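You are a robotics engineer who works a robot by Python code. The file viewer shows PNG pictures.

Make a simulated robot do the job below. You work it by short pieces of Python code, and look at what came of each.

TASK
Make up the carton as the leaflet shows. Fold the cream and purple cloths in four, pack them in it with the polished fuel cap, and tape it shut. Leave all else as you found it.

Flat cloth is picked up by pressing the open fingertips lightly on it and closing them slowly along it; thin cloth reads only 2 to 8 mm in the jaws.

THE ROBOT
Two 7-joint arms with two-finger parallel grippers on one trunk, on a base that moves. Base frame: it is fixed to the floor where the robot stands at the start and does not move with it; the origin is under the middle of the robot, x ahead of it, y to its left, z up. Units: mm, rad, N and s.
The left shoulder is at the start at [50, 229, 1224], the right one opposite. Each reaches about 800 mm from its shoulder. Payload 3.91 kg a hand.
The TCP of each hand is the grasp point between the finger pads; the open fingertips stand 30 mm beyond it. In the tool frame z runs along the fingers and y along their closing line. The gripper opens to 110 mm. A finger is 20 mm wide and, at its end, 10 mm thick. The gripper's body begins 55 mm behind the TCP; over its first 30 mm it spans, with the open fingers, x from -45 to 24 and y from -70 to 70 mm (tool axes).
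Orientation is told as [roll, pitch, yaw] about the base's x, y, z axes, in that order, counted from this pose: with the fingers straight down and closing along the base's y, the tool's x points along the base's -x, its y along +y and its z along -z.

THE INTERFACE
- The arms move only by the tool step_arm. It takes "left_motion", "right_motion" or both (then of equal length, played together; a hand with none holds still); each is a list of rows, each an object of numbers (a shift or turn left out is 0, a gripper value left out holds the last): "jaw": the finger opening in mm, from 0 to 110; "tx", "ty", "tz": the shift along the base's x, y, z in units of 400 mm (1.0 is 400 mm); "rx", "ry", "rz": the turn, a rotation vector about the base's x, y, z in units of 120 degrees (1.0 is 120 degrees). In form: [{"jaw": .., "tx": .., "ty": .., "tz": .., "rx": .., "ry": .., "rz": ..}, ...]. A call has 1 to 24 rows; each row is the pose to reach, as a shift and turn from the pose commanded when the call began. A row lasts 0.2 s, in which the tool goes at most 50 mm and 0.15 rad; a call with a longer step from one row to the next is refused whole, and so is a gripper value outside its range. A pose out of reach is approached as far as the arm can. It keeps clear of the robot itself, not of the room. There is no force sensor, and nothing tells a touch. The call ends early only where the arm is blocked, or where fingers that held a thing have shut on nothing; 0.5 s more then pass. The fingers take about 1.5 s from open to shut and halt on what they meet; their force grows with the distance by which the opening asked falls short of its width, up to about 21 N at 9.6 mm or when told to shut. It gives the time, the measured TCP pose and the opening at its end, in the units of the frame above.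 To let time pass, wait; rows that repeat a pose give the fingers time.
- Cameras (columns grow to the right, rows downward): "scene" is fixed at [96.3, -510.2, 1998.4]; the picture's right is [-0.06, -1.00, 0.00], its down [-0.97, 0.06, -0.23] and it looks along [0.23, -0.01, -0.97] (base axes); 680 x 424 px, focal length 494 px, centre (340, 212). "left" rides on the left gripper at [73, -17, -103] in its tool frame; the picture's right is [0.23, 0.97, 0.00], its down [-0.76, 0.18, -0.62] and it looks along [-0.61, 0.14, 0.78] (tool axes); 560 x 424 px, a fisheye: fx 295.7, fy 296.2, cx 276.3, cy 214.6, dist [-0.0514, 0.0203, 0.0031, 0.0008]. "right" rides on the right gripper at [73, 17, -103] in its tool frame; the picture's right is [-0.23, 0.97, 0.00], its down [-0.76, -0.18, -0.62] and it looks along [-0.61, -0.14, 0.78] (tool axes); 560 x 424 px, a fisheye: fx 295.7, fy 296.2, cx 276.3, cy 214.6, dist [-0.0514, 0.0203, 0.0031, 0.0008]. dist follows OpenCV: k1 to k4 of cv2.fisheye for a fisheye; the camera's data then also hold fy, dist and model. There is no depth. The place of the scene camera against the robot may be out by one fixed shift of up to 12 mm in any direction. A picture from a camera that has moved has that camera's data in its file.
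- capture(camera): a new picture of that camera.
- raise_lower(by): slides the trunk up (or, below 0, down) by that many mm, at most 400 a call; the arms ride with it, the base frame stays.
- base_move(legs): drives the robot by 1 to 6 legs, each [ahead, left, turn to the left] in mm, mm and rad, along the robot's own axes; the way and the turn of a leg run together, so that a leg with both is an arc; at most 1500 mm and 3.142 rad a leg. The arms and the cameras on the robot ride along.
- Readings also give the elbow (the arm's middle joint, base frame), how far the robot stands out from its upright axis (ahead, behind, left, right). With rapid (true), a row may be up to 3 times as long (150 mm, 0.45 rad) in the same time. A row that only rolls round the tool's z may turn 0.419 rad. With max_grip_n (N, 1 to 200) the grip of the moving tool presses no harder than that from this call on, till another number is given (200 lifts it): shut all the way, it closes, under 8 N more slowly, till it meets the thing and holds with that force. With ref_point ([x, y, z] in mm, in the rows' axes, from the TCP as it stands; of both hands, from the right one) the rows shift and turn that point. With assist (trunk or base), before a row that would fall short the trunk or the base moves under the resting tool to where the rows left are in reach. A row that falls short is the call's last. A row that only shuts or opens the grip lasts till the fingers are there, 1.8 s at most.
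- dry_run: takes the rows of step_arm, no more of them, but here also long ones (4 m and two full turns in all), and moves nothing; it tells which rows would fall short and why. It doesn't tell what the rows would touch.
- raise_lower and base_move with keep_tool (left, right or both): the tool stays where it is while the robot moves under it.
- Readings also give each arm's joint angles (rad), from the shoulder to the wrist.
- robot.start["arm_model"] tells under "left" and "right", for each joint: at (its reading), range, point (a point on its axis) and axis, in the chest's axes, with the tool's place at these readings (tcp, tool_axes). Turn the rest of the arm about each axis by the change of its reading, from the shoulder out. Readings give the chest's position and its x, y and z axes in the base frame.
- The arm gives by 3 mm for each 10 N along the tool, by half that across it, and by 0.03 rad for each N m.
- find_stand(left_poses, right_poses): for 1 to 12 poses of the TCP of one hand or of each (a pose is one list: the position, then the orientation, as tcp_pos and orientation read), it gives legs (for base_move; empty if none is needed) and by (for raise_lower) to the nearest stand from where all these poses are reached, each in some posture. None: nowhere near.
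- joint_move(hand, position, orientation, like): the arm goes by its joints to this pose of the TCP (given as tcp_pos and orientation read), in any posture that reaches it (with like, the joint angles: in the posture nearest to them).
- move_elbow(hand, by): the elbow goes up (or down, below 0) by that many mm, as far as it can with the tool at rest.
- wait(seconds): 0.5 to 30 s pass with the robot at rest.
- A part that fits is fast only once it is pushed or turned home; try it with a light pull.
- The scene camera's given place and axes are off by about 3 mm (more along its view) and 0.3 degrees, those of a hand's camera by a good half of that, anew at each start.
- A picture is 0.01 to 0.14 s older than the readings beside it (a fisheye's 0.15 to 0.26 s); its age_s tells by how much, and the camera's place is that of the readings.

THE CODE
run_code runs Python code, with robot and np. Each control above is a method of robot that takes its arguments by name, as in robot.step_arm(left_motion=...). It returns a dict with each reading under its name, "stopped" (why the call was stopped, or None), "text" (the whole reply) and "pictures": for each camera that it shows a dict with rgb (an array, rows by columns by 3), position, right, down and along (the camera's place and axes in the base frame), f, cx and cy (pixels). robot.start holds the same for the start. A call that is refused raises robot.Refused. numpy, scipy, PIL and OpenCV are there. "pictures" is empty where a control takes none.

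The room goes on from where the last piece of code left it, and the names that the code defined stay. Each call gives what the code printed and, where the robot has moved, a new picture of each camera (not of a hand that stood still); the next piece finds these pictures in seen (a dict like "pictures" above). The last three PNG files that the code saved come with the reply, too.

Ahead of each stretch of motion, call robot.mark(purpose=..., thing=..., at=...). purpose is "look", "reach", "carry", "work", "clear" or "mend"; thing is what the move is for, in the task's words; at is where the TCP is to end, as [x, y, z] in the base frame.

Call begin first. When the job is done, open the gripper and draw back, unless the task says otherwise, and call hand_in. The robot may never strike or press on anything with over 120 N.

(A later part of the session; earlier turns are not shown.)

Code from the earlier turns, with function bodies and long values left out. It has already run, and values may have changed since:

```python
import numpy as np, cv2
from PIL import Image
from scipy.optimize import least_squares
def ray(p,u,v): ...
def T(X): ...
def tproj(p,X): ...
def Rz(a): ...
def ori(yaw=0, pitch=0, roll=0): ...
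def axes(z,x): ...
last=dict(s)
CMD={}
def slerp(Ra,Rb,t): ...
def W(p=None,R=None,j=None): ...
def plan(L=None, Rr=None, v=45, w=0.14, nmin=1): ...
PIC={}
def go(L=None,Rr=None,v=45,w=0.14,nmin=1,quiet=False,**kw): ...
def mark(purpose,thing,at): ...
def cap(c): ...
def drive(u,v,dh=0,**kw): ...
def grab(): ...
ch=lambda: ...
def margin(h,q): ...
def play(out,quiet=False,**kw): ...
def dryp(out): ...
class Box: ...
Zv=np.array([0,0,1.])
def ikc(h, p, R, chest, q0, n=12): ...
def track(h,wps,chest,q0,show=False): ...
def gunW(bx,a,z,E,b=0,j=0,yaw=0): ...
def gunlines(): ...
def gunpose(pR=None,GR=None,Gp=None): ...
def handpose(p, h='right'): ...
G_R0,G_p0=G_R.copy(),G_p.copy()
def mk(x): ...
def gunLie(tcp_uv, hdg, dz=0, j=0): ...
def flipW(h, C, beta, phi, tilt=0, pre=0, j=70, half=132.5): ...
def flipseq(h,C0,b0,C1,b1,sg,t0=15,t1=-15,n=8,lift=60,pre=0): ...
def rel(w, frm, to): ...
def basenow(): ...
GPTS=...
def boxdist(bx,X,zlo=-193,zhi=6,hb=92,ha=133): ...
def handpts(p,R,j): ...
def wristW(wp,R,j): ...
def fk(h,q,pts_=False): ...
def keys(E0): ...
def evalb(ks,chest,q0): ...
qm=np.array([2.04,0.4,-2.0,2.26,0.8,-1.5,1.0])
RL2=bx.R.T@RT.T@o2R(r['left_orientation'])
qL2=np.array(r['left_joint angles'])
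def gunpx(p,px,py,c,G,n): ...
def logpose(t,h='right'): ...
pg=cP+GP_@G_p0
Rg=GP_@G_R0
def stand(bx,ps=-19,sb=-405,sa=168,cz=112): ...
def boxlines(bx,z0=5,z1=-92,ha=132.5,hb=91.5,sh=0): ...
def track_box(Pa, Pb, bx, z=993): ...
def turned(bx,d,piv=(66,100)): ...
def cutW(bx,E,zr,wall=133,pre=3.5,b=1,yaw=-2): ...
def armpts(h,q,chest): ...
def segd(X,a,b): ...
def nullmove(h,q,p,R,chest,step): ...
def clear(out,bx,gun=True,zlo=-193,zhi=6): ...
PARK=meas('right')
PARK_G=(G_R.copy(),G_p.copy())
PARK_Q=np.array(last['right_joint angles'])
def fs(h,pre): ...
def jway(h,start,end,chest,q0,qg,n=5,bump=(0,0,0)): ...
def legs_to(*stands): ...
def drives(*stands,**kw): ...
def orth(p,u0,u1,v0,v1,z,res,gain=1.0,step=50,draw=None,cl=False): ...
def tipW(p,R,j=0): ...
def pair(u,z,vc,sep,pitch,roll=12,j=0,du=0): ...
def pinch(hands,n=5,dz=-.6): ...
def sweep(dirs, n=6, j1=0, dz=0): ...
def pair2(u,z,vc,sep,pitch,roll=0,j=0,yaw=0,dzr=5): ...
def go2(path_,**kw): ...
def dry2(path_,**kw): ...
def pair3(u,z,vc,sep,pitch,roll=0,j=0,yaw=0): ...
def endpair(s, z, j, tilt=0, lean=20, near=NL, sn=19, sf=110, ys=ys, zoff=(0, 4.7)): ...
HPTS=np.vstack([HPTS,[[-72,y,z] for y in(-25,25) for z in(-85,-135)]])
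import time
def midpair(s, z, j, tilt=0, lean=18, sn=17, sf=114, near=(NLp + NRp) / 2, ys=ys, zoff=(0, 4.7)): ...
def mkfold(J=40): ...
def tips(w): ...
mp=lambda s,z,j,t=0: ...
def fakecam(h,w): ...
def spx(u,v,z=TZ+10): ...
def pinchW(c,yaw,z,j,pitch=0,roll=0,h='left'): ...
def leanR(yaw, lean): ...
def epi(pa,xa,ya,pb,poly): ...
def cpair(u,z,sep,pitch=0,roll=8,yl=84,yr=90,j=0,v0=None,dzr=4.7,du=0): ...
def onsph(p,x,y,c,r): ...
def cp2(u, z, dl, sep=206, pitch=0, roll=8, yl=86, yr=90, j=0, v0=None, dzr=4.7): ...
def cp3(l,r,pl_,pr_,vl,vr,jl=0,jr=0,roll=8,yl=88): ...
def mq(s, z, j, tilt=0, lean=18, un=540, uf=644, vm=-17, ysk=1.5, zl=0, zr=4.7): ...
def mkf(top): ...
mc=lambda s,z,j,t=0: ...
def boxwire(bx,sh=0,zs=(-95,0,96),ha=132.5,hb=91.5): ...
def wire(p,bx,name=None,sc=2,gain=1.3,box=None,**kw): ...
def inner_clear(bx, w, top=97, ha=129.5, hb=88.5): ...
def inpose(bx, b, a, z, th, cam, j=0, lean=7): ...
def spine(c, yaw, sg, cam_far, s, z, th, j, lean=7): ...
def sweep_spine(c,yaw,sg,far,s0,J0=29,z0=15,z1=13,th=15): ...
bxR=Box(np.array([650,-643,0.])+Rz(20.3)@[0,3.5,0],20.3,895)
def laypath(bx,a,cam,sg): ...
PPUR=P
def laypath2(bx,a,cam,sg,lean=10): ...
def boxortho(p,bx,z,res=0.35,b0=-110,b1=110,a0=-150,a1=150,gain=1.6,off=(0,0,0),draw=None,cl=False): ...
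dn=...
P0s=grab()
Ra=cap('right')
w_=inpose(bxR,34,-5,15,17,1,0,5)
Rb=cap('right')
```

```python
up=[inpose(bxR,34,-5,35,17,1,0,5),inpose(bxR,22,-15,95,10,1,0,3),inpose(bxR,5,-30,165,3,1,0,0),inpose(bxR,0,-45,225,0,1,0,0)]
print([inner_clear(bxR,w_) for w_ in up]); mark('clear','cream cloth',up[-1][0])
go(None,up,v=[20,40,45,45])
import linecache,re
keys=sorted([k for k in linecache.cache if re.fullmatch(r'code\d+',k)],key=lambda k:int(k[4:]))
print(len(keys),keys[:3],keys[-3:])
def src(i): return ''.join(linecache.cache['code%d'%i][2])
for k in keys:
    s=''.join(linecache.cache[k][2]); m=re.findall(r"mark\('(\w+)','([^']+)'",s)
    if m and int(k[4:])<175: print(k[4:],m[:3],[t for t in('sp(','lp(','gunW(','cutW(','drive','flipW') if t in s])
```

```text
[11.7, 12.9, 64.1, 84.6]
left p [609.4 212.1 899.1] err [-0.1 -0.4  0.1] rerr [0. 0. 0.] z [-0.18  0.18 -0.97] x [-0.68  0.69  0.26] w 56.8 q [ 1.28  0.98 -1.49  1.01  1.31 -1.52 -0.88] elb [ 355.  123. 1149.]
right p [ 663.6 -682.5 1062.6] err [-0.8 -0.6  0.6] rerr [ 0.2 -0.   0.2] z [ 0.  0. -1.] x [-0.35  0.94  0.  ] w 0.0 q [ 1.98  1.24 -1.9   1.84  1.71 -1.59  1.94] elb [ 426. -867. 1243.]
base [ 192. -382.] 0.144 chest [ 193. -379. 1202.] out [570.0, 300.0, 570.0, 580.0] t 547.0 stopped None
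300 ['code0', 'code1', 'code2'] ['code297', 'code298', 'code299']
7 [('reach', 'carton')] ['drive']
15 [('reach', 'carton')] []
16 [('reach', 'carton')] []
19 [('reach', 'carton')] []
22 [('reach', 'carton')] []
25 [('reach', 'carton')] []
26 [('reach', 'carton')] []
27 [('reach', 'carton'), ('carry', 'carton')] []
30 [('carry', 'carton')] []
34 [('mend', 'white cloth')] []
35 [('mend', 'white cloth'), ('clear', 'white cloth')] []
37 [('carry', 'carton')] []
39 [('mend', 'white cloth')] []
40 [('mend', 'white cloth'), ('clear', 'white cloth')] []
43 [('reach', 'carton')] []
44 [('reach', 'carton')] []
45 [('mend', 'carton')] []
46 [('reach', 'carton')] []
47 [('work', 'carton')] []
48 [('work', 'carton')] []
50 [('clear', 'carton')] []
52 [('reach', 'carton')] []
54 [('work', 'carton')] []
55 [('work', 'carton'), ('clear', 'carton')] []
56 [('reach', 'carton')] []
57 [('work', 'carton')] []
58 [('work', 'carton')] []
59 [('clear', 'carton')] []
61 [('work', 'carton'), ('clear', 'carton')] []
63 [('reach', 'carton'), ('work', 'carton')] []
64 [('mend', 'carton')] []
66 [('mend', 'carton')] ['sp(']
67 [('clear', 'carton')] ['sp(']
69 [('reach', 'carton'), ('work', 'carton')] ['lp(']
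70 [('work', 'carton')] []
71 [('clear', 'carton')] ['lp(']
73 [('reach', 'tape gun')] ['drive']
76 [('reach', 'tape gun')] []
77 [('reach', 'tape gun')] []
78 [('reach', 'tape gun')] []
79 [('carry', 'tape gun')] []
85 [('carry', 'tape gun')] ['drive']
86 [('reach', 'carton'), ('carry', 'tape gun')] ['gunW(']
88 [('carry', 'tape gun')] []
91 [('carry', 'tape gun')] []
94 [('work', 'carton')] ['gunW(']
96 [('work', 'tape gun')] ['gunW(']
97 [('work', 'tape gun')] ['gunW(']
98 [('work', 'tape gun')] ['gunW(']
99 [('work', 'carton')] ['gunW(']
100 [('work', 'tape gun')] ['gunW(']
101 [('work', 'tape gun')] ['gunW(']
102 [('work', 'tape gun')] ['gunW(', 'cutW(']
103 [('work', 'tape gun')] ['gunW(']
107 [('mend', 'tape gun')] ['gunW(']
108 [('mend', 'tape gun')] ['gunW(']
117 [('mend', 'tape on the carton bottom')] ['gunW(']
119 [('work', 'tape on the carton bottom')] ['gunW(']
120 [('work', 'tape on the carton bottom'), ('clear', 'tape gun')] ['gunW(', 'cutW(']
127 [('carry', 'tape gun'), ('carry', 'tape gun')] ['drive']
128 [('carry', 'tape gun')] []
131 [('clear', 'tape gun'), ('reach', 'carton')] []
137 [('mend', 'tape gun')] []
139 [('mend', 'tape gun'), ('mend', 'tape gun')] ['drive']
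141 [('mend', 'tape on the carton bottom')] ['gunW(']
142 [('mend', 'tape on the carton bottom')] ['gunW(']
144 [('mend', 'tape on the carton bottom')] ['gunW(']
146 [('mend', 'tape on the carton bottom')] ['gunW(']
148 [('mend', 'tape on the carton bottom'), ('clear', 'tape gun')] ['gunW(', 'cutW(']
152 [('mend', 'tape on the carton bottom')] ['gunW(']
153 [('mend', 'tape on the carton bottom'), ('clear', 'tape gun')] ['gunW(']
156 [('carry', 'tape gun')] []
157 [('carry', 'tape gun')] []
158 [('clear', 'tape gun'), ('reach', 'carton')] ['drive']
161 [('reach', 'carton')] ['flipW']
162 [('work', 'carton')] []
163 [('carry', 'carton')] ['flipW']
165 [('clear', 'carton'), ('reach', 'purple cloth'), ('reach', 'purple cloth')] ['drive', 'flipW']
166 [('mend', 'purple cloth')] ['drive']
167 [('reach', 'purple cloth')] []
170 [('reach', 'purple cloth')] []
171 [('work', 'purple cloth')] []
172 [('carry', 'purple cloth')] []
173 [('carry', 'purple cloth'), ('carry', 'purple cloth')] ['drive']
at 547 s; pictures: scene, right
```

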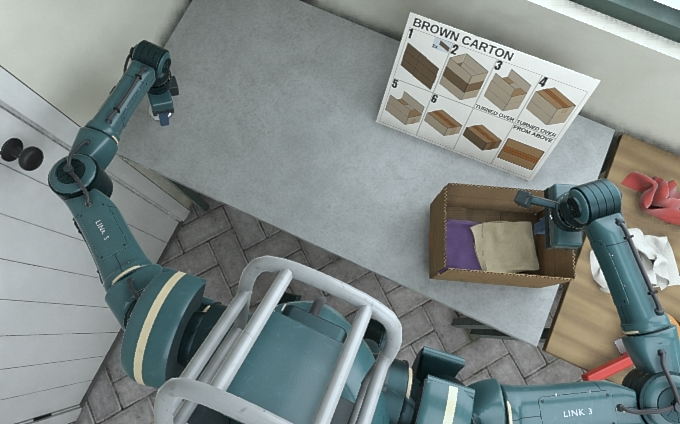

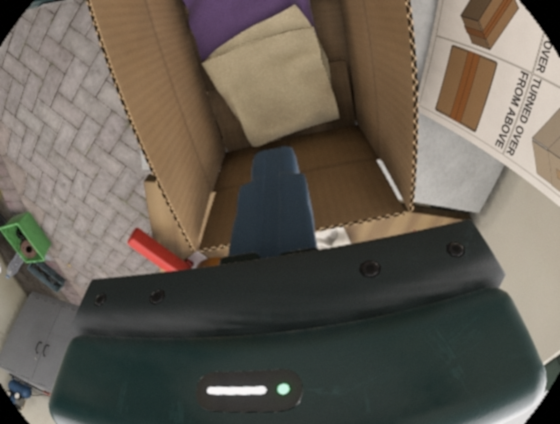

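```python
PIN=grab()
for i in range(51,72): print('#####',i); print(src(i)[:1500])
```

```text
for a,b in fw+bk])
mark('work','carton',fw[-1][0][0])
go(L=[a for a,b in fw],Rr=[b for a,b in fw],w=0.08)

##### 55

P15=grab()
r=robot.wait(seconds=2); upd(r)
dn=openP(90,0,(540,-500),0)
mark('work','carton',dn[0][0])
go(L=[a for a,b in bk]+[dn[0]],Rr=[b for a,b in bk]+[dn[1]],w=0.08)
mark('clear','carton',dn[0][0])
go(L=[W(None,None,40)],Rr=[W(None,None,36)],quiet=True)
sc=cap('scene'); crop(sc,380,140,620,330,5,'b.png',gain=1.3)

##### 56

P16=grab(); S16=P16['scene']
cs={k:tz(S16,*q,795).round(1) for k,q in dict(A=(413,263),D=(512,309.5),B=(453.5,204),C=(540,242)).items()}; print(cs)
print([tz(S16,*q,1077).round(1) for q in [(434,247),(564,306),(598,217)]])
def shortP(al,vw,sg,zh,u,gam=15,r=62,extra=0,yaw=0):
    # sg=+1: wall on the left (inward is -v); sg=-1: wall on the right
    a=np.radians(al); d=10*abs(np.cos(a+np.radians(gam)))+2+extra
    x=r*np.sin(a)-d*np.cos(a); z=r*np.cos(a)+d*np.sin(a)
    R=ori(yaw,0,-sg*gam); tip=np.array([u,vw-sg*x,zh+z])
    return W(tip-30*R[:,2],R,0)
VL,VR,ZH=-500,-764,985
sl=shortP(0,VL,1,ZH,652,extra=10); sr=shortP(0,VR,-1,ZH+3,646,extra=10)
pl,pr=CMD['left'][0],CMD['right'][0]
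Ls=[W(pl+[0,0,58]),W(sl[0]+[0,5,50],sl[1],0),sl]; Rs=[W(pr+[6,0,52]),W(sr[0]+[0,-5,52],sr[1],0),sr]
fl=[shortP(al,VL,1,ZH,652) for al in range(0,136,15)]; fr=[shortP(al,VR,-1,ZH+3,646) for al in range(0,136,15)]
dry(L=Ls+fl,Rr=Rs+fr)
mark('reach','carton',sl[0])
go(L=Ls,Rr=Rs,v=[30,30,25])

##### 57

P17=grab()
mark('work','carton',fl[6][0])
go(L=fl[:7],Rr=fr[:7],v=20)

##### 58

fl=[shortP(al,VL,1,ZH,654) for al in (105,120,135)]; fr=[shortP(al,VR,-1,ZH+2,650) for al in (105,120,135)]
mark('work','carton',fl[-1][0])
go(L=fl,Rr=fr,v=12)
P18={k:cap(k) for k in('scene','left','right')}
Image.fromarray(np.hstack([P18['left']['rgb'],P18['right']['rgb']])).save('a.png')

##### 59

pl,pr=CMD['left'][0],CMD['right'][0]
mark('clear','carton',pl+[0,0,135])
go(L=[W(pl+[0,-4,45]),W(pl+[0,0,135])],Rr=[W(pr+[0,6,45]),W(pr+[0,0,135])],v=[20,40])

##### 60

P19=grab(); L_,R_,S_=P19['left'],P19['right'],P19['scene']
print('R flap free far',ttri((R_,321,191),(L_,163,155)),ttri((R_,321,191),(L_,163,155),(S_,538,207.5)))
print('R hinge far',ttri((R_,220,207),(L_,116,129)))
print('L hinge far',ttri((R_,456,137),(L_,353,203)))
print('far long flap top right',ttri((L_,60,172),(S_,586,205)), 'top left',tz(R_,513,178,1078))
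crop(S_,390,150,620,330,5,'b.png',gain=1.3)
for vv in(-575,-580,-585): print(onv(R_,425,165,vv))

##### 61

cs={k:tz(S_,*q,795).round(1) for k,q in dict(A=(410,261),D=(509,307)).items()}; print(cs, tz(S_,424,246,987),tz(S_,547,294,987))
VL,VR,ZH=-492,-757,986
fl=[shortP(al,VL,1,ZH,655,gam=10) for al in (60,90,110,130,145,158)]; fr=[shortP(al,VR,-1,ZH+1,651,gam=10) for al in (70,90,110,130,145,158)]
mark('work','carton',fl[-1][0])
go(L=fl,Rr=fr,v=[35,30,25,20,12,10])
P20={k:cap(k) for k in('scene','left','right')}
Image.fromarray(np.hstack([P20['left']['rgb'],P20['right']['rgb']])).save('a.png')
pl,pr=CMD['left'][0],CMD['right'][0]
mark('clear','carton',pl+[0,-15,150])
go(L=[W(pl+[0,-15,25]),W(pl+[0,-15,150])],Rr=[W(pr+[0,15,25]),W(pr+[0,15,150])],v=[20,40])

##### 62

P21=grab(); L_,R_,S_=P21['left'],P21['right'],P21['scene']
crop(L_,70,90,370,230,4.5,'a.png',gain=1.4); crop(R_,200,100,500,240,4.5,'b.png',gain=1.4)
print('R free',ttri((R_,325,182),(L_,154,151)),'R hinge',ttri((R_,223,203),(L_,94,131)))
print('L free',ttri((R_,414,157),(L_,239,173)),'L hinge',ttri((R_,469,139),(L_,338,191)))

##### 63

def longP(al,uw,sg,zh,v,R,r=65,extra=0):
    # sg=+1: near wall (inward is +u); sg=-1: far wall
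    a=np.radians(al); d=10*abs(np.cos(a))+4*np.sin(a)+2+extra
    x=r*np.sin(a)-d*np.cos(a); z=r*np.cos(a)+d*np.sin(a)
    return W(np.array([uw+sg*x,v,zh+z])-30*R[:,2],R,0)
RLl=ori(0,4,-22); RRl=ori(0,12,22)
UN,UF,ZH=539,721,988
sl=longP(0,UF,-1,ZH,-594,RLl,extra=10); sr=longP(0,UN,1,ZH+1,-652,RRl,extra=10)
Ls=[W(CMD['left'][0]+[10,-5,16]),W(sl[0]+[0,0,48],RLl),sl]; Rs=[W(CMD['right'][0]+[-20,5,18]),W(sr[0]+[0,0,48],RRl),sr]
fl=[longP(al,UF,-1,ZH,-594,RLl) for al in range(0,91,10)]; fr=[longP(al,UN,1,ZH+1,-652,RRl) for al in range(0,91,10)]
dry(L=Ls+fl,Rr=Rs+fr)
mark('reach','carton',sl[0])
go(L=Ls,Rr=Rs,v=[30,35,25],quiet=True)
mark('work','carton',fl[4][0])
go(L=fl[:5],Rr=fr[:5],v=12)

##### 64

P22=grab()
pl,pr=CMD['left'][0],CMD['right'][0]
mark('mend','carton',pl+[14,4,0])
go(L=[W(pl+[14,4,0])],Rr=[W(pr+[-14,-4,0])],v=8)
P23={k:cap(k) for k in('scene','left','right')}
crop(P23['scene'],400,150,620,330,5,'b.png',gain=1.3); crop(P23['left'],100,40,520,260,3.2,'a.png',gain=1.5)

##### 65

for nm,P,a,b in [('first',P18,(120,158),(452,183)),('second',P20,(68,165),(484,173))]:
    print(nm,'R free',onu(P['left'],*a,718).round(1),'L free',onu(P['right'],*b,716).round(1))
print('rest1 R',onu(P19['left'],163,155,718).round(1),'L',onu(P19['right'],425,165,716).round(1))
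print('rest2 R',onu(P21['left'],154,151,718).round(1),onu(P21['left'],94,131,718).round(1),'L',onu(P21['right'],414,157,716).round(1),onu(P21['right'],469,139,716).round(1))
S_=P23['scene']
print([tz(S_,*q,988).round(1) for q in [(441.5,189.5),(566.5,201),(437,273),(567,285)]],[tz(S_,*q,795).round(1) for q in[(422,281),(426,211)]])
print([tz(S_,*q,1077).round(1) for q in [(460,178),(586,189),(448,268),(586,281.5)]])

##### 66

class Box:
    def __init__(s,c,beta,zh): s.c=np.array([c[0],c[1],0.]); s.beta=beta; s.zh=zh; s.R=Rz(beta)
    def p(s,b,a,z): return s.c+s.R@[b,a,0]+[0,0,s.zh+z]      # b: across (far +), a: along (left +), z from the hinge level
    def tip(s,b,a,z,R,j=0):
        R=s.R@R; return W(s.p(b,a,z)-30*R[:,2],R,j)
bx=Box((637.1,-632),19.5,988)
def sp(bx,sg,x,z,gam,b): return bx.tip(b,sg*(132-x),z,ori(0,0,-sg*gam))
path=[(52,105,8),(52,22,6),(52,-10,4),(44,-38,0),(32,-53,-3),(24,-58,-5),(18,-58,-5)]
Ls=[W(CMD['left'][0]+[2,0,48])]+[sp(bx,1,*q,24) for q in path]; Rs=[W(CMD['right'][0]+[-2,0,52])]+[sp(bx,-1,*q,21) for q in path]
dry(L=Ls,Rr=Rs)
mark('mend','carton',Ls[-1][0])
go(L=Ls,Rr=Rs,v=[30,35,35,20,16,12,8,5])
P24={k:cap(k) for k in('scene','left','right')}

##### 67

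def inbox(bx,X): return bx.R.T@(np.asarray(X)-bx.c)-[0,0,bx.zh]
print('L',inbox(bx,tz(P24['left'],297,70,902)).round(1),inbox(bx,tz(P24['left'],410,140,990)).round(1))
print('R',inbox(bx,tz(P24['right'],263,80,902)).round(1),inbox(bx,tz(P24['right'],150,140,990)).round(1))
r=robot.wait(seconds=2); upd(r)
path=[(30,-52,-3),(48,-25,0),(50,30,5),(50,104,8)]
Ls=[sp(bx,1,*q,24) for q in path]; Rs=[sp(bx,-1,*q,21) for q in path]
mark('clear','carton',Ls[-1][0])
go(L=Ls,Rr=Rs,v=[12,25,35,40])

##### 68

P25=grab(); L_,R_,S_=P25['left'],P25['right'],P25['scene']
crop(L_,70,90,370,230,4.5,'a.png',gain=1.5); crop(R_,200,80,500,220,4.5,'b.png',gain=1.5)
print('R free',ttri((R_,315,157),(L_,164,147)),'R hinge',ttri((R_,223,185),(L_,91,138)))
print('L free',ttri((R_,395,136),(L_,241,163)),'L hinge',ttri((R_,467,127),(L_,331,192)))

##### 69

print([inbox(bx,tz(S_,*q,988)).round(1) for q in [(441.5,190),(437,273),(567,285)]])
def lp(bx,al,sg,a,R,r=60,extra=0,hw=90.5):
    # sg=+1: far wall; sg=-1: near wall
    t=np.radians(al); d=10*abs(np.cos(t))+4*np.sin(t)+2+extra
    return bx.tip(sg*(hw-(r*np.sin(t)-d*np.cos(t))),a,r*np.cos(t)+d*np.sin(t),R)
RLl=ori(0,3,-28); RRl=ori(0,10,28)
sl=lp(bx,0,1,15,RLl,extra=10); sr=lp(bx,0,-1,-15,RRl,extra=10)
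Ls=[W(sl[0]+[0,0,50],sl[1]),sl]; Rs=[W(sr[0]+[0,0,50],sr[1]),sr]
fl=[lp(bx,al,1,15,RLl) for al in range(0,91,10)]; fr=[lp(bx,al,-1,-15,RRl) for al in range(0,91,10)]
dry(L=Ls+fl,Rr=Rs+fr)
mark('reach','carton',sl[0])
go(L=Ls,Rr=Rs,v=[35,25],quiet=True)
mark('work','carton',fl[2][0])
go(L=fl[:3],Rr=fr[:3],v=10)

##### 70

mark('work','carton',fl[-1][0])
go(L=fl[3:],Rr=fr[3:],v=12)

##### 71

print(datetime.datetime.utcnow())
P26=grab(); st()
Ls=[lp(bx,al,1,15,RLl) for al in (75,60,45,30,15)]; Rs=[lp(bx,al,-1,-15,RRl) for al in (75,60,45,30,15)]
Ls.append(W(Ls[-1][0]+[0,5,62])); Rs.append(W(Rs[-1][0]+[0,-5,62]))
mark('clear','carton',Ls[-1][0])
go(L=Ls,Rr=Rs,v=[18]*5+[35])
at 547 s; pictures: none, as the robot has not moved
```

```python
a=wire(PPUR['right'],bxR,sc=3,box=(40,0,460,270),ha=131,hb=90,zs=(-88,0,94)); b=wire(PIN['right'],bxR,sc=3,box=(60,0,460,270),ha=131,hb=90,zs=(-88,0,94))
Image.fromarray(a).save('a.png'); Image.fromarray(b).save('b.png')
print('G_p0',G_p0.round(1),'tool axes in gun',G_R0.round(2)); print('GPTS range',GPTS.min(0).round(),GPTS.max(0).round(),len(GPTS))
print('RL2',RL2.round(2),'PARK',PARK[0].round(),PARK[1].round(2),PARK_Q.round(2),'qm',np.round(qm,2),'qL2',np.round(qL2,2))
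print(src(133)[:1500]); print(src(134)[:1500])
```

```text
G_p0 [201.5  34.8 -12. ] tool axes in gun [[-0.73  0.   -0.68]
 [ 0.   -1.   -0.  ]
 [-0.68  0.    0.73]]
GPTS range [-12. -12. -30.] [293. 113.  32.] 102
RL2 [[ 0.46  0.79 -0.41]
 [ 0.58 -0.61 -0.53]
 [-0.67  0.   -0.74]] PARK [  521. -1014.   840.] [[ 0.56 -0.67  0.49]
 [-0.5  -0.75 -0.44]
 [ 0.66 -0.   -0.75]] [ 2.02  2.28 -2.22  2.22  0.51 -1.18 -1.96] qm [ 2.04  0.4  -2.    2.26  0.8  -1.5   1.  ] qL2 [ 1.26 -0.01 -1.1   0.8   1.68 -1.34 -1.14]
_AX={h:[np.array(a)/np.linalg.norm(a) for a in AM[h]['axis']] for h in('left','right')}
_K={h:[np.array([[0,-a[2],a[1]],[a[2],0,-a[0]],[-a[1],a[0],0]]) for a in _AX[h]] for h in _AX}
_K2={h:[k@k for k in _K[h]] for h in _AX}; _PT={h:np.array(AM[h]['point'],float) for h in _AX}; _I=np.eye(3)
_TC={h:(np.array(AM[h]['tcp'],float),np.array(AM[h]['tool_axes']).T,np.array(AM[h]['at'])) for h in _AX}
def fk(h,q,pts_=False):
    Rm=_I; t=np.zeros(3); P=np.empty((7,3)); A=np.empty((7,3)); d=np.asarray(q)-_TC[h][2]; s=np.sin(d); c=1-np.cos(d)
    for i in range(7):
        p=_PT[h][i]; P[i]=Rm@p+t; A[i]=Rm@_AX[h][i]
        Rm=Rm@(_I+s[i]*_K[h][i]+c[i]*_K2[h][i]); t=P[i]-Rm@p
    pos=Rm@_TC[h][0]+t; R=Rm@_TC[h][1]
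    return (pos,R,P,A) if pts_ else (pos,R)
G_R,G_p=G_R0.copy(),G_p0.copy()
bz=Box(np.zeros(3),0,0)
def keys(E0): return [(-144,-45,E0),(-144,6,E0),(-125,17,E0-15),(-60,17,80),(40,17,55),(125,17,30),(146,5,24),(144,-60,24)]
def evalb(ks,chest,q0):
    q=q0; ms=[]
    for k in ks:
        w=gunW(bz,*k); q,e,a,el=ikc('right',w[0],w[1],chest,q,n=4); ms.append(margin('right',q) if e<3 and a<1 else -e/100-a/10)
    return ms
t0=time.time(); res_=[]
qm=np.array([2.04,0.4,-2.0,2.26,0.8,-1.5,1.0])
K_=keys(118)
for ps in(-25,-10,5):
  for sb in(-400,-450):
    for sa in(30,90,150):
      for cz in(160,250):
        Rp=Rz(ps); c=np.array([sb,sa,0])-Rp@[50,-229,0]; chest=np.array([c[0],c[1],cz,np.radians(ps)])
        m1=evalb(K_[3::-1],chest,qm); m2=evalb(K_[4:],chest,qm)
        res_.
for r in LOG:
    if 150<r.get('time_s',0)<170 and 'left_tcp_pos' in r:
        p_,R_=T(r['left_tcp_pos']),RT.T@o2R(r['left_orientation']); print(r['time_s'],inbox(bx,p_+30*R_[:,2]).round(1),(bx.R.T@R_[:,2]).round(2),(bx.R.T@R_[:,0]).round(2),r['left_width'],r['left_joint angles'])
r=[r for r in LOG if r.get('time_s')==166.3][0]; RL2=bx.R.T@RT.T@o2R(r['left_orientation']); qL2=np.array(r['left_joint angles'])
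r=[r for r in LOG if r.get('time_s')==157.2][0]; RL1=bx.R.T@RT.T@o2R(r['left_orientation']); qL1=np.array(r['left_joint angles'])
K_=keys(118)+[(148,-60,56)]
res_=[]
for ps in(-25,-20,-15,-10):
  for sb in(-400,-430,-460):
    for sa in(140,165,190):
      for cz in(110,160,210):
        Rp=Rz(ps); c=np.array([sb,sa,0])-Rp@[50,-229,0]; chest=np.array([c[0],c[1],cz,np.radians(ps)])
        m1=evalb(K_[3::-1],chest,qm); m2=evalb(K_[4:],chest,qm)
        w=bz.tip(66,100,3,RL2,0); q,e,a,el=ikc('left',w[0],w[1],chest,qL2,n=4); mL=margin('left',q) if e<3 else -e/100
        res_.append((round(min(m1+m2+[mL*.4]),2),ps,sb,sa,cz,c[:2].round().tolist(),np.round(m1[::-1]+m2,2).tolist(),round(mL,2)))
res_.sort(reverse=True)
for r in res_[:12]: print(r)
at 547 s; pictures: a.png, b.png
```

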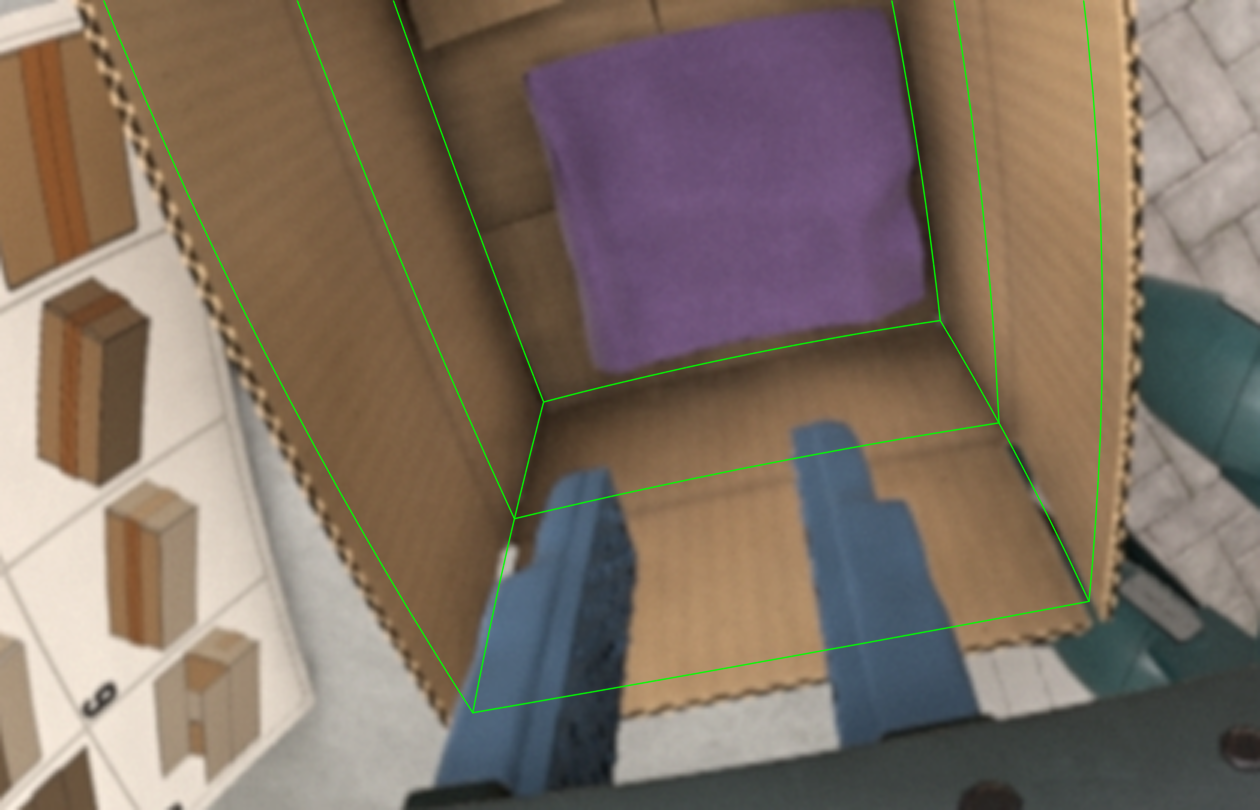

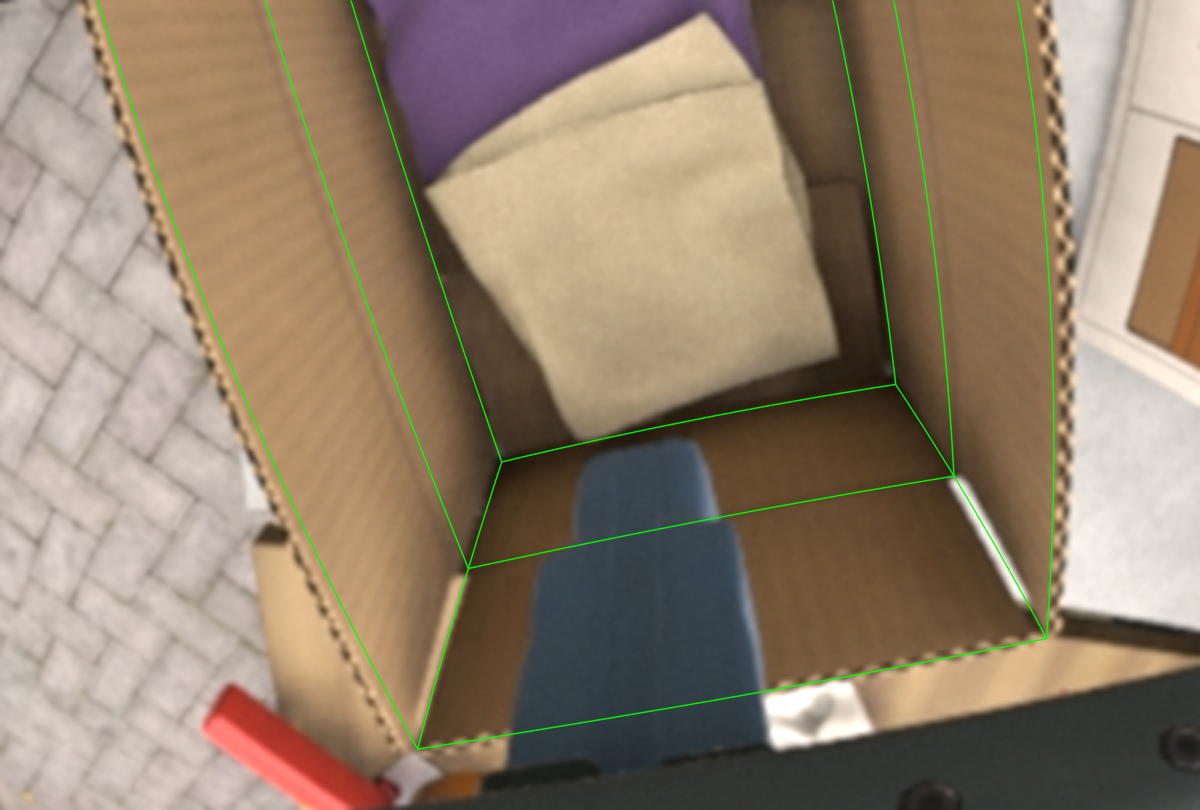

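```python
def O(p,org,pts,sc=3): return [(p,org[0]+x/sc-.5,org[1]+y/sc-.5) for x,y in pts]
pa,pb=PPUR['right'],PIN['right']
obsL={('b',1,'top'):O(pa,(40,0),[(85,10),(160,200),(275,435),(420,685)])+O(pb,(60,0),[(1045,10),(1065,250),(1066,450),(1055,625)]),
('b',-1,'top'):O(pa,(40,0),[(1130,10),(1137,250),(1130,450),(1112,610)])+O(pb,(60,0),[(92,10),(170,270),(270,500),(400,740)]),
('a',1,'tops'):O(pa,(40,0),[(630,715),(820,682),(980,650),(1085,628)]),
('a',-1,'tops'):O(pb,(60,0),[(430,748),(490,740),(780,690),(900,667),(1030,638)]),
('b',1,'cr'):O(pa,(40,0),[(290,75),(400,330),(495,520)])+O(pb,(60,0),[(905,30),(935,220),(950,400)]),
('b',-1,'cr'):O(pa,(40,0),[(975,20),(995,200),(1008,400)])+O(pb,(60,0),[(275,50),(350,290),(440,520)]),
('a',1,'crs'):O(pa,(40,0),[(630,515),(790,480),(880,462),(1000,440)])}
def resb(x):
    bx=Box(x[:2],x[2],0); zz=dict(top=x[3],tops=x[3]+x[5],cr=x[4],crs=x[4]+x[5]); r=[]
    for (ax,sg,k),os_ in obsL.items():
        ins=1.5 if k.startswith('cr') else 0
        P_=bx.p(sg*(90-ins),0,zz[k]) if ax=='b' else bx.p(0,sg*(131-ins),zz[k]); d=bx.R[:,1] if ax=='b' else bx.R[:,0]
        for p,u,v in os_:
            n=np.cross(T(ray(p,u,v)),d); r.append((T(p['position'])-P_)@n/np.linalg.norm(n))
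    return np.array(r+[0.3*(x[5]+2)])
s=least_squares(resb,[649,-640,20.3,995,900,-2]); print(s.x.round(1),np.abs(s.fun).mean().round(2)); print(s.fun.round(1))
```

```text
[ 647.3 -635.6   20.2 1000.3  910.8   -5.8] 1.59
[-2.1 -0.6  0.3  1.8  0.6 -0.5 -1.3 -2.1 -3.8 -2.9 -2.9 -2.4  4.2  1.5  1.6  3.  -1.4 -1.3 -0.6 -0.   0.1  0.4  0.1 -0.3 -1.4  4.6  3.8  1.5 -1.1 -1.1 -2.1
 -2.1 -1.4 -1.   2.8  1.   1.8 -0.2  0.7  1.2  1.9 -1.1]
at 547 s; pictures: none, as the robot has not moved
```

```python
bR=Box((647.5,-636.5),20.2,902); bL=Box((650,-636),20.2,897)
def push(bx,ax,sg,al,along,R,j=0,r=75,fing=0,extra=0,zh=None):
    # fingertip on the outer face of a flap folded by al degrees; fing: 0 shut tips, +-1 that finger along tool y
    t=np.radians(al); e=np.array([0,1.,0]) if ax=='a' else np.array([1.,0,0]); o=np.array([1.,0,0]) if ax=='a' else np.array([0,1.,0])
    h=(131 if ax=='a' else 90)*sg*e+o*along+[0,0,(0 if ax=='a' else 4) if zh is None else zh]
    d=-sg*np.sin(t)*e+np.cos(t)*Zv; n=sg*np.cos(t)*e+np.sin(t)*Zv
    hy=(j/2+10 if fing==0 else 5); sup=10*abs(R[:,0]@n)+hy*abs(R[:,1]@n)
    c=h+d*r+n*(1.5+sup+extra)
    if fing: c=c-R[:,1]*fing*(j/2+5)
    return bx.tip(c[0],c[1],c[2],R,j)
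RLs=ori(-90,0,-32)
def shortR(al,extra=0):
    return push(bR,'a',-1,al,35,ori(0,0,12*(1-min(al,90)/90)**0.7 if al<90 else 0),110,r=72,fing=-1,extra=extra)
shortL=lambda al,extra=0: push(bL,'a',1,al,-5,RLs,0,r=48,extra=extra)
nearL=lambda al,extra=0: push(bL,'b',-1,al,98,RLs,0,r=55,extra=extra)
farR=lambda al,extra=0: push(bR,'b',1,al,0,ori(0,5,0),110,r=62,fing=0,extra=extra)
capw=bL.tip(0,0,-68,ori(-90,0,0),40)
cP,GP_=gunpose(PARK,*PARK_G); GP_=axes([0,0,-1],GP_[:,0]) if False else GP_
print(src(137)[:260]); pg=np.array(pg); print(pg,Rg.round(2))
res=[]
qLg=np.array([1.3,0.2,-1.5,1.2,1.4,-1.4,-0.8]); qRg=np.array([1.6,0.9,-2.0,1.9,1.3,-1.2,0.8])
for S_ in[(170,-540,0.15),(180,-560,0.1),(165,-530,0.05),(180,-590,0.2),(150,-540,0.2),(185,-530,0.0)]:
  for z in(1130,1200):
    c=np.array([S_[0],S_[1],z,S_[2]])
    print(S_,z,'cap',track('left',[W(capw[0]+[0,0,210],capw[1],0),capw],c,qLg),'L',track('left',[shortL(0),shortL(90),nearL(0),nearL(90)],c,qLg),'R',track('right',[shortR(0),shortR(90),farR(0),farR(90)],c,qRg),'gun',track('right',[W(pg,Rg,0),W(pg+[0,0,110],Rg,0)],c,PARK_Q))
```

```text
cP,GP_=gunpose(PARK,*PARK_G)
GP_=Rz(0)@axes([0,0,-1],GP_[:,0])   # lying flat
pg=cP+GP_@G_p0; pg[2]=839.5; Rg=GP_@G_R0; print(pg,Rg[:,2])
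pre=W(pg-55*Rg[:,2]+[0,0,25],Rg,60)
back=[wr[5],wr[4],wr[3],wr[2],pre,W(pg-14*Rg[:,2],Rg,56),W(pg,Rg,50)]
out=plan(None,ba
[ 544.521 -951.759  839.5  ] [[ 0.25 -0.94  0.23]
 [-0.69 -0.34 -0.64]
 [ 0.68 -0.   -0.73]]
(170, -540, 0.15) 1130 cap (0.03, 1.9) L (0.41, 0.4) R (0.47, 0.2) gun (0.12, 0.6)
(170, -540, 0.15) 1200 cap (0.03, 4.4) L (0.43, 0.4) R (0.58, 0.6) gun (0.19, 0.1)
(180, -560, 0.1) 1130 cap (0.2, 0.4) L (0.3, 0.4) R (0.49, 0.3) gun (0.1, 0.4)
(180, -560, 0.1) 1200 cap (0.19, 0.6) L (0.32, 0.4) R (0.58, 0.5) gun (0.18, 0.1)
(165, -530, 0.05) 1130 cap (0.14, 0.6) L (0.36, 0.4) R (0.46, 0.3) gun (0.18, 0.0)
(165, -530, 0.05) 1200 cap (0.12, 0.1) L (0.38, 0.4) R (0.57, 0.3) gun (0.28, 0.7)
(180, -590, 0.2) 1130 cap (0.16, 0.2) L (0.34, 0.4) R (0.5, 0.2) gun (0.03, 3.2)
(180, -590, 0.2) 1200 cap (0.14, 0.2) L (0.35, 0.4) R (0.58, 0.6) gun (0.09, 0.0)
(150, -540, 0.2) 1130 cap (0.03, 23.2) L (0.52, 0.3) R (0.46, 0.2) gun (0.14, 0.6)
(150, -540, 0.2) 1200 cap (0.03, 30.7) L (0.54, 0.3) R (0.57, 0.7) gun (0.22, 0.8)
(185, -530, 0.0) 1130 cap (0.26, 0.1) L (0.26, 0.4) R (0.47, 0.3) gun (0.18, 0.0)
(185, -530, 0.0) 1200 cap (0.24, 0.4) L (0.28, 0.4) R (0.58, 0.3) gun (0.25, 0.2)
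at 547 s; pictures: none, as the robot has not moved
```

```python
cP,GP_=gunpose(PARK,*PARK_G); GP_=axes([0,0,-1],GP_[:,0]); pg=cP+GP_@G_p0; pg[2]=839.5; Rg=GP_@G_R0; print(pg.round(1),Rg[:,2].round(2),cP.round())
for S_ in[(180,-535,0.0),(180,-545,0.06),(175,-560,0.08)]:
    c=np.array([S_[0],S_[1],1200,S_[2]]); print(S_,'gun',track('right',[W(pg,Rg,0),W(pg+[0,0,110],Rg,0)],c,PARK_Q),'cap',track('left',[W(capw[0]+[0,0,210],capw[1],0),capw],c,qLg))
G_R,G_p=G_R0.copy(),G_p0.copy()
bz=Box(np.zeros(3),0,0); RL1=ori(-90,0,-36)
KS=[(-150,-40,120),(-144,6,117),(-125,17,106),(-60,17,84),(35,17,78)]; KF=[(70,17,55),(125,17,40),(146,5,34),(144,-12,26),(144,-55,24),(148,-45,60)]
def gunX(w):
    c,G=gunpose(w[:2]); return np.vstack([c+GPTS@G.T,handpts(w[0],w[1],22)])
XF=[gunX(gunW(bz,*k)) for k in KF]
def leftclear(chest,w,q0):
    q,e,a,el=ikc('left',w[0],w[1],chest,q0,n=4)
    if e>3: return (-1,-e/100,0)
    best=(-1,0,0)
    for sgn in(1,-1):
        qq=q
        for k in range(5):
            m=margin('left',qq); P=armpts('left',qq,chest); cl=min(min(segd(X,P[3],P[5]).min(),segd(X,P[1],P[3]).min()) for X in XF)
            if m>0.15 and cl>best[0]: best=(int(cl),round(m,2),int(P[3][2]))
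            qq=nullmove('left',qq,w[0],w[1],chest,.25*sgn)
    return best
t0=time.time(); res_=[]
for ps in(-30,-20,-10):
  for sb in(-390,-420):
    for sa in(150,185,220):
      for cz in(150,230,310):
        c=np.array([sb,sa,0])-Rz(ps)@[50,-229,0]; chest=np.array([c[0],c[1],cz,np.radians(ps)])
        m1=evalb(KS[::-1],chest,qm); m2=evalb(KF,chest,qm)
        lc=leftclear(chest,bz.tip(66,100,4,RL2,0),qL2); st_=stand(bR,ps,sb,sa,cz)
        res_.append((ps,sb,sa,cz,st_[:2].round().tolist(),round(min(m1),2),round(min(m2),2),lc))
print(time.time()-t0)
for r in sorted(res_,key=lambda r:-min(r[5],r[6],(r[7][0]-40)/300))[:10]: print(r)
print('start only'); [print(r) for r in sorted(res_,key=lambda r:-r[5])[:6]]
print('finish only'); _=[print(r) for r in sorted(res_,key=lambda r:-min(r[6],(r[7][0]-40)/300))[:8]]
```

```text
[  521.5 -1014.2   839.5] [ 0.51 -0.45 -0.73] [  649. -1174.   829.]
(180, -535, 0.0) gun (0.18, 0.6) cap (0.25, 0.2)
(180, -545, 0.06) gun (0.14, 0.6) cap (0.2, 0.5)
(175, -560, 0.08) gun (0.11, 0.6) cap (0.21, 0.5)
6.065442323684692
(-20, -390, 185, 150, [167.0, -369.0], 0.38, 0.07, (76, 0.42, 186))
(-20, -390, 220, 230, [155.0, -336.0], 0.1, 0.05, (60, 0.25, 219))
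(-20, -420, 150, 150, [151.0, -412.0], 0.43, 0.03, (50, 0.43, 183))
(-20, -420, 185, 230, [139.0, -379.0], 0.32, 0.03, (49, 0.35, 216))
(-20, -420, 185, 150, [139.0, -379.0], 0.47, 0.1, (48, 0.37, 181))
(-30, -390, 220, 150, [195.0, -331.0], -0.12, 0.04, (109, 0.59, 187))
(-20, -390, 220, 150, [155.0, -336.0], -0.12, 0.14, (59, 0.27, 185))
(-20, -420, 185, 310, [139.0, -379.0], 0.25, -0.12, (40, 0.28, 248))
(-20, -390, 220, 310, [155.0, -336.0], -0.13, 0.03, (49, 0.16, 251))
(-10, -390, 150, 150, [140.0, -414.0], 0.34, 0.1, (-1, 0, 0))
start only
(-30, -420, 185, 150, [179.0, -374.0], 0.47, -0.19, (74, 0.58, 184))
(-20, -420, 185, 150, [139.0, -379.0], 0.47, 0.1, (48, 0.37, 181))
(-10, -420, 185, 150, [100.0, -391.0], 0.47, 0.19, (-1, -0.2950725203520992, 0))
(-30, -420, 150, 150, [191.0, -407.0], 0.43, -0.67, (46, 0.61, 182))
(-20, -420, 150, 150, [151.0, -412.0], 0.43, 0.03, (50, 0.43, 183))
(-10, -420, 150, 150, [112.0, -424.0], 0.43, 0.12, (-1, -0.12497910028213922, 0))
finish only
(-30, -420, 220, 150, [167.0, -341.0], -0.54, 0.07, (99, 0.54, 184))
(-20, -390, 185, 150, [167.0, -369.0], 0.38, 0.07, (76, 0.42, 186))
(-20, -390, 220, 150, [155.0, -336.0], -0.12, 0.14, (59, 0.27, 185))
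(-20, -390, 220, 230, [155.0, -336.0], 0.1, 0.05, (60, 0.25, 219))
(-30, -390, 220, 150, [195.0, -331.0], -0.12, 0.04, (109, 0.59, 187))
(-20, -390, 220, 310, [155.0, -336.0], -0.13, 0.03, (49, 0.16, 251))
(-20, -420, 150, 150, [151.0, -412.0], 0.43, 0.03, (50, 0.43, 183))
(-20, -420, 185, 230, [139.0, -379.0], 0.32, 0.03, (49, 0.35, 216))
at 547 s; pictures: none, as the robot has not moved
```

```python
def dense_hand(w):
    p,R,j=w
    f=[[x,y,z] for x in(-45,-10,24) for y in np.linspace(-70,70,5) for z in(-55,-85)]
    return np.vstack([handpts(p,R,j),p+np.array(f)@R.T])
def gundist(X,k):
    # distance of points to the gun's solids (box frame), gun pose key k
    w=gunW(bz,*k); c,G=gunpose(w[:2]); q=(X-c)@G
    d1=np.hypot(np.maximum(np.hypot(q[:,0]-109,q[:,1]-59)-54,0),np.maximum(np.abs(q[:,2])-32,0))
    d2=np.linalg.norm(np.maximum(np.abs(q-[230,35,0])-[63,11,16],0),axis=1)
    d3=np.linalg.norm(np.maximum(np.abs(q-[78,28,0])-[90,42,33],0),axis=1)
    return min(d1.min(),d2.min(),d3.min())
KF2=[(35,17,78),(70,17,58),(100,17,47),(125,17,40),(146,5,35),(144,-12,30),(144,-35,28),(144,-55,27),(148,-45,45),(148,-42,62)]
XF=[gunX(gunW(bz,*k)) for k in KF2]
def chestb(ps,sb,sa,cz):
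    c=np.array([sb,sa,0])-Rz(ps)@[50,-229,0]; return np.array([c[0],c[1],cz,np.radians(ps)])
def hold2(b,a,az,el,roll):
    z=-np.array([np.cos(np.radians(el))*np.cos(np.radians(az)),np.cos(np.radians(el))*np.sin(np.radians(az)),np.sin(np.radians(el))])
    R=axes(z,[0,0,-1])@Rz(roll); return bz.tip(b,a,4+10*(abs(R[2,0])+abs(R[2,1])),R,0)
w0=bz.tip(66,100,8,RL2,0); print('old hand gap',min(gundist(dense_hand(w0),k) for k in KF2),leftclear(chestb(-20,-400,180,150),w0,qL2))
res_=[]; chb=chestb(-20,-400,180,150); t0=time.time()
for az in(45,55,65,75):
  for el in(35,45,55):
    for roll in(-60,-30,0,30,60):
        w=hold2(74,116,az,el,roll); X=dense_hand(w); g=min(gundist(X,k) for k in KF2); zmin=X[:,2].min(); bd=boxdist(bz,X[:len(HPTS)],-100,6)
        if g>8 and bd>8: res_.append((az,el,roll,int(g),int(bd),leftclear(chb,w,qL2)))
print(time.time()-t0)
for r in sorted(res_,key=lambda r:-min(r[3],r[5][0]-50))[:12]: print(r)
```

```text
old hand gap 0.0 (70, 0.41, 187)
0.49391841888427734
(45, 35, 60, 32, 73, (82, 0.28, 153))
(45, 35, -30, 31, 71, (82, 0.24, 157))
(45, 35, 30, 29, 70, (82, 0.26, 155))
(45, 35, -60, 28, 73, (82, 0.23, 158))
(55, 35, 60, 28, 72, (97, 0.4, 149))
(45, 45, 60, 31, 76, (75, 0.34, 180))
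(45, 35, 0, 22, 68, (82, 0.25, 155))
(45, 45, 30, 22, 73, (75, 0.32, 181))
(55, 45, 60, 20, 75, (87, 0.46, 180))
(45, 45, -60, 19, 76, (75, 0.29, 184))
(45, 45, -30, 19, 74, (75, 0.3, 183))
(55, 35, -60, 18, 75, (97, 0.35, 156))
at 547 s; pictures: none, as the robot has not moved
```

```python
ST1=(180,-535,0.0); now=basenow()
Rc0=ori(-90,-0,0); Rc0=Rz(-90)@ori(0,-4)
lh=bL.tip(0,0,135,Rc0,40); rh=bR.tip(25,-215,150,ori(0,0,10),100)
print('gap',np.linalg.norm(dense_hand(lh)[:,None]-dense_hand(rh)[None],axis=-1).min())
lh_,rh_=rel(lh,ST1,now),rel(rh,ST1,now); print(lh_[0].round(),rh_[0].round())
pL,RL_=CMD['left']; pR,RR_=CMD['right']
pl=[W([620,80,975],slerp(RL_,lh_[1],.25),40),W([640,-130,1045],slerp(RL_,lh_[1],.6),40),W([660,-300,1062],slerp(RL_,lh_[1],.9),40),lh_]
pr=[W(pR+(rh_[0]-pR)*t+[0,-25*np.sin(np.pi*t),10*np.sin(np.pi*t)],slerp(RR_,rh_[1],t),100*t) for t in(.3,.65,.9,1)]
out=plan(pl,pr); print(len(out['left']),[int(np.linalg.norm(dense_hand(a)[:,None]-dense_hand(b)[None],axis=-1).min()) for a,b in zip(out['left'],out['right'])],[int(boxdist(bR,handpts(*b),-100,100)) for b in out['right']])
print(track('left',pl,np.r_[ch(),now[2]],np.array(last['left_joint angles']),True)); t=dryp(out)
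```

```text
gap 81.16406763783034
[ 672. -416. 1062.] [ 796. -597. 1082.]
16 [665, 635, 608, 583, 546, 507, 460, 415, 371, 324, 279, 235, 193, 154, 117, 81] [33, 36, 39, 42, 43, 44, 44, 45, 46, 45, 44, 45, 52, 57, 63, 70]
    [ 1.55  0.99 -1.67  1.46  1.47 -1.64 -0.53] 0.37 0.2 elb [ 358.  127. 1196.]
    [ 1.81  0.62 -1.81  1.62  1.75 -1.61 -0.14] 0.4 0.1 elb [ 440.   54. 1261.]
    [ 1.83  0.18 -1.77  1.4   1.85 -1.56 -0.01] 0.45 0.1 elb [ 500.  -67. 1277.]
    [ 1.76 -0.18 -1.69  1.04  1.81 -1.61 -0.02] 0.22 0.1 elb [ 513. -177. 1257.]
(0.22, 0.2)
every row is in reach
at 547 s; pictures: scene
```

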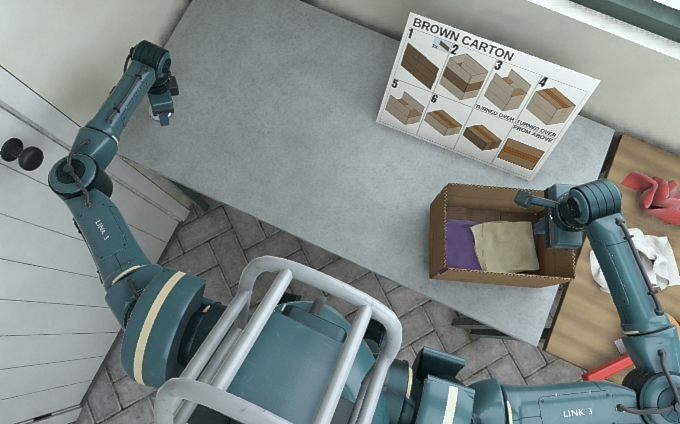

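```python
pr=[W(pR+(rh[0]-pR)*t,slerp(RR_,rh[1],t),100*t) for t in(.3,.65,.9,1)]
out=plan(pl,pr); t=dryp(out); mark('carry','polished fuel cap',lh[0])
if 'every row' in t:
    if play(out): drive(*ST1,keep_tool='right')
```

```text
every row is in reach
left p [ 671.9 -417.2 1062.3] err [-0.4 -0.8  0.4] rerr [0.  0.1 0. ] z [-0.04  0.06 -1.  ] x [-0.48  0.88  0.07] w 56.8 q [ 1.62 -0.18 -1.47  1.03  1.57 -1.75  0.  ] elb [ 519. -176. 1220.]
right p [ 746.5 -835.5 1080.9] err [-0.5 -0.9 -0.6] rerr [-0.   0.1 -0.1] z [-0.06  0.16 -0.98] x [-0.94 -0.34  0.  ] w 100.5 q [ 1.87  1.11 -1.84  0.98  1.84 -1.71 -0.34] elb [ 459. -845. 1244.]
base [ 192. -382.] 0.144 chest [ 192. -379. 1203.] out [540.0, 300.0, 300.0, 610.0] t 550.6 stopped None
left p [ 649.1 -641.1 1062.3] err [0. 0. 0.] rerr [0. 0. 0.] z [-0.03  0.07 -1.  ] x [-0.34  0.94  0.07] w 56.8 q [ 1.62 -0.17 -1.47  1.04  1.57 -1.75  0.  ] elb [ 533. -380. 1220.]
right p [ 745.8 -838.2 1081.2] err [0. 0. 0.] rerr [0. 0. 0.] z [-0.06  0.16 -0.99] x [-0.94 -0.34  0.  ] w 100.5 q [ 1.8   0.72 -1.78  1.09  1.92 -1.6   0.  ] elb [ 470. -954. 1256.]
base [ 178. -535.] -0.005 chest [ 180. -534. 1204.] out [630.0, 300.0, 300.0, 480.0] t 554.4 stopped None
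at 554 s; pictures: scene, right, left
```

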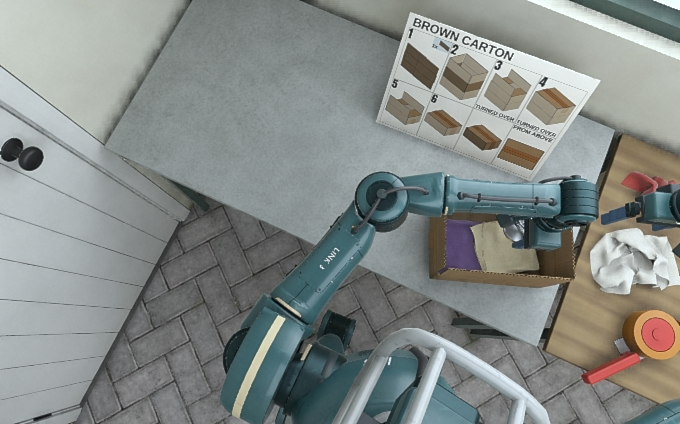

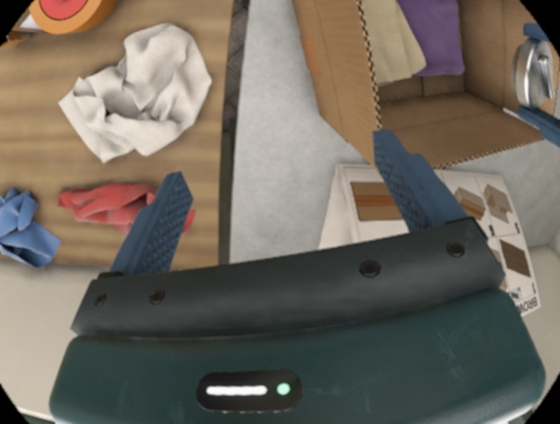

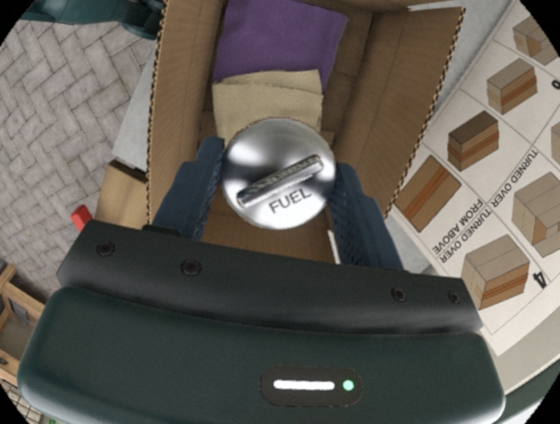

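```python
P=grab(); PCAP=P
def wire2(p,bx,name,sc,box,gain=1.4):
    x0,y0,x1,y1=box; im=cv2.resize(np.clip(p['rgb'][y0:y1,x0:x1]*gain,0,255).astype(np.uint8),None,fx=sc,fy=sc,interpolation=cv2.INTER_CUBIC); L=[]
    for sg in(-1,1):
        L+=[[bx.p(sg*90,-130,z),bx.p(sg*90,130,z)] for z in(-95,4,98)]+[[bx.p(-88,sg*131,z),bx.p(88,sg*131,z)] for z in(-95,0,92.5)]
    for l in L:
        l=np.linspace(l[0],l[1],30); ok=(l-T(p['position']))@T(p['along'])>5; q=((tproj(p,l)-[x0,y0]+.5)*sc*8).astype(np.int32)
        for i in range(len(q)-1):
            if ok[i] and ok[i+1]: cv2.line(im,tuple(q[i]),tuple(q[i+1]),(0,255,0),1,cv2.LINE_AA,3)
    if name: Image.fromarray(im).save(name)
    return im
wire2(P['left'],bL,'a.png',3,(120,0,500,280)); _=wire2(P['right'],bR,'b.png',4,(280,0,560,200))
```

```text
at 554 s; pictures: a.png, b.png
```

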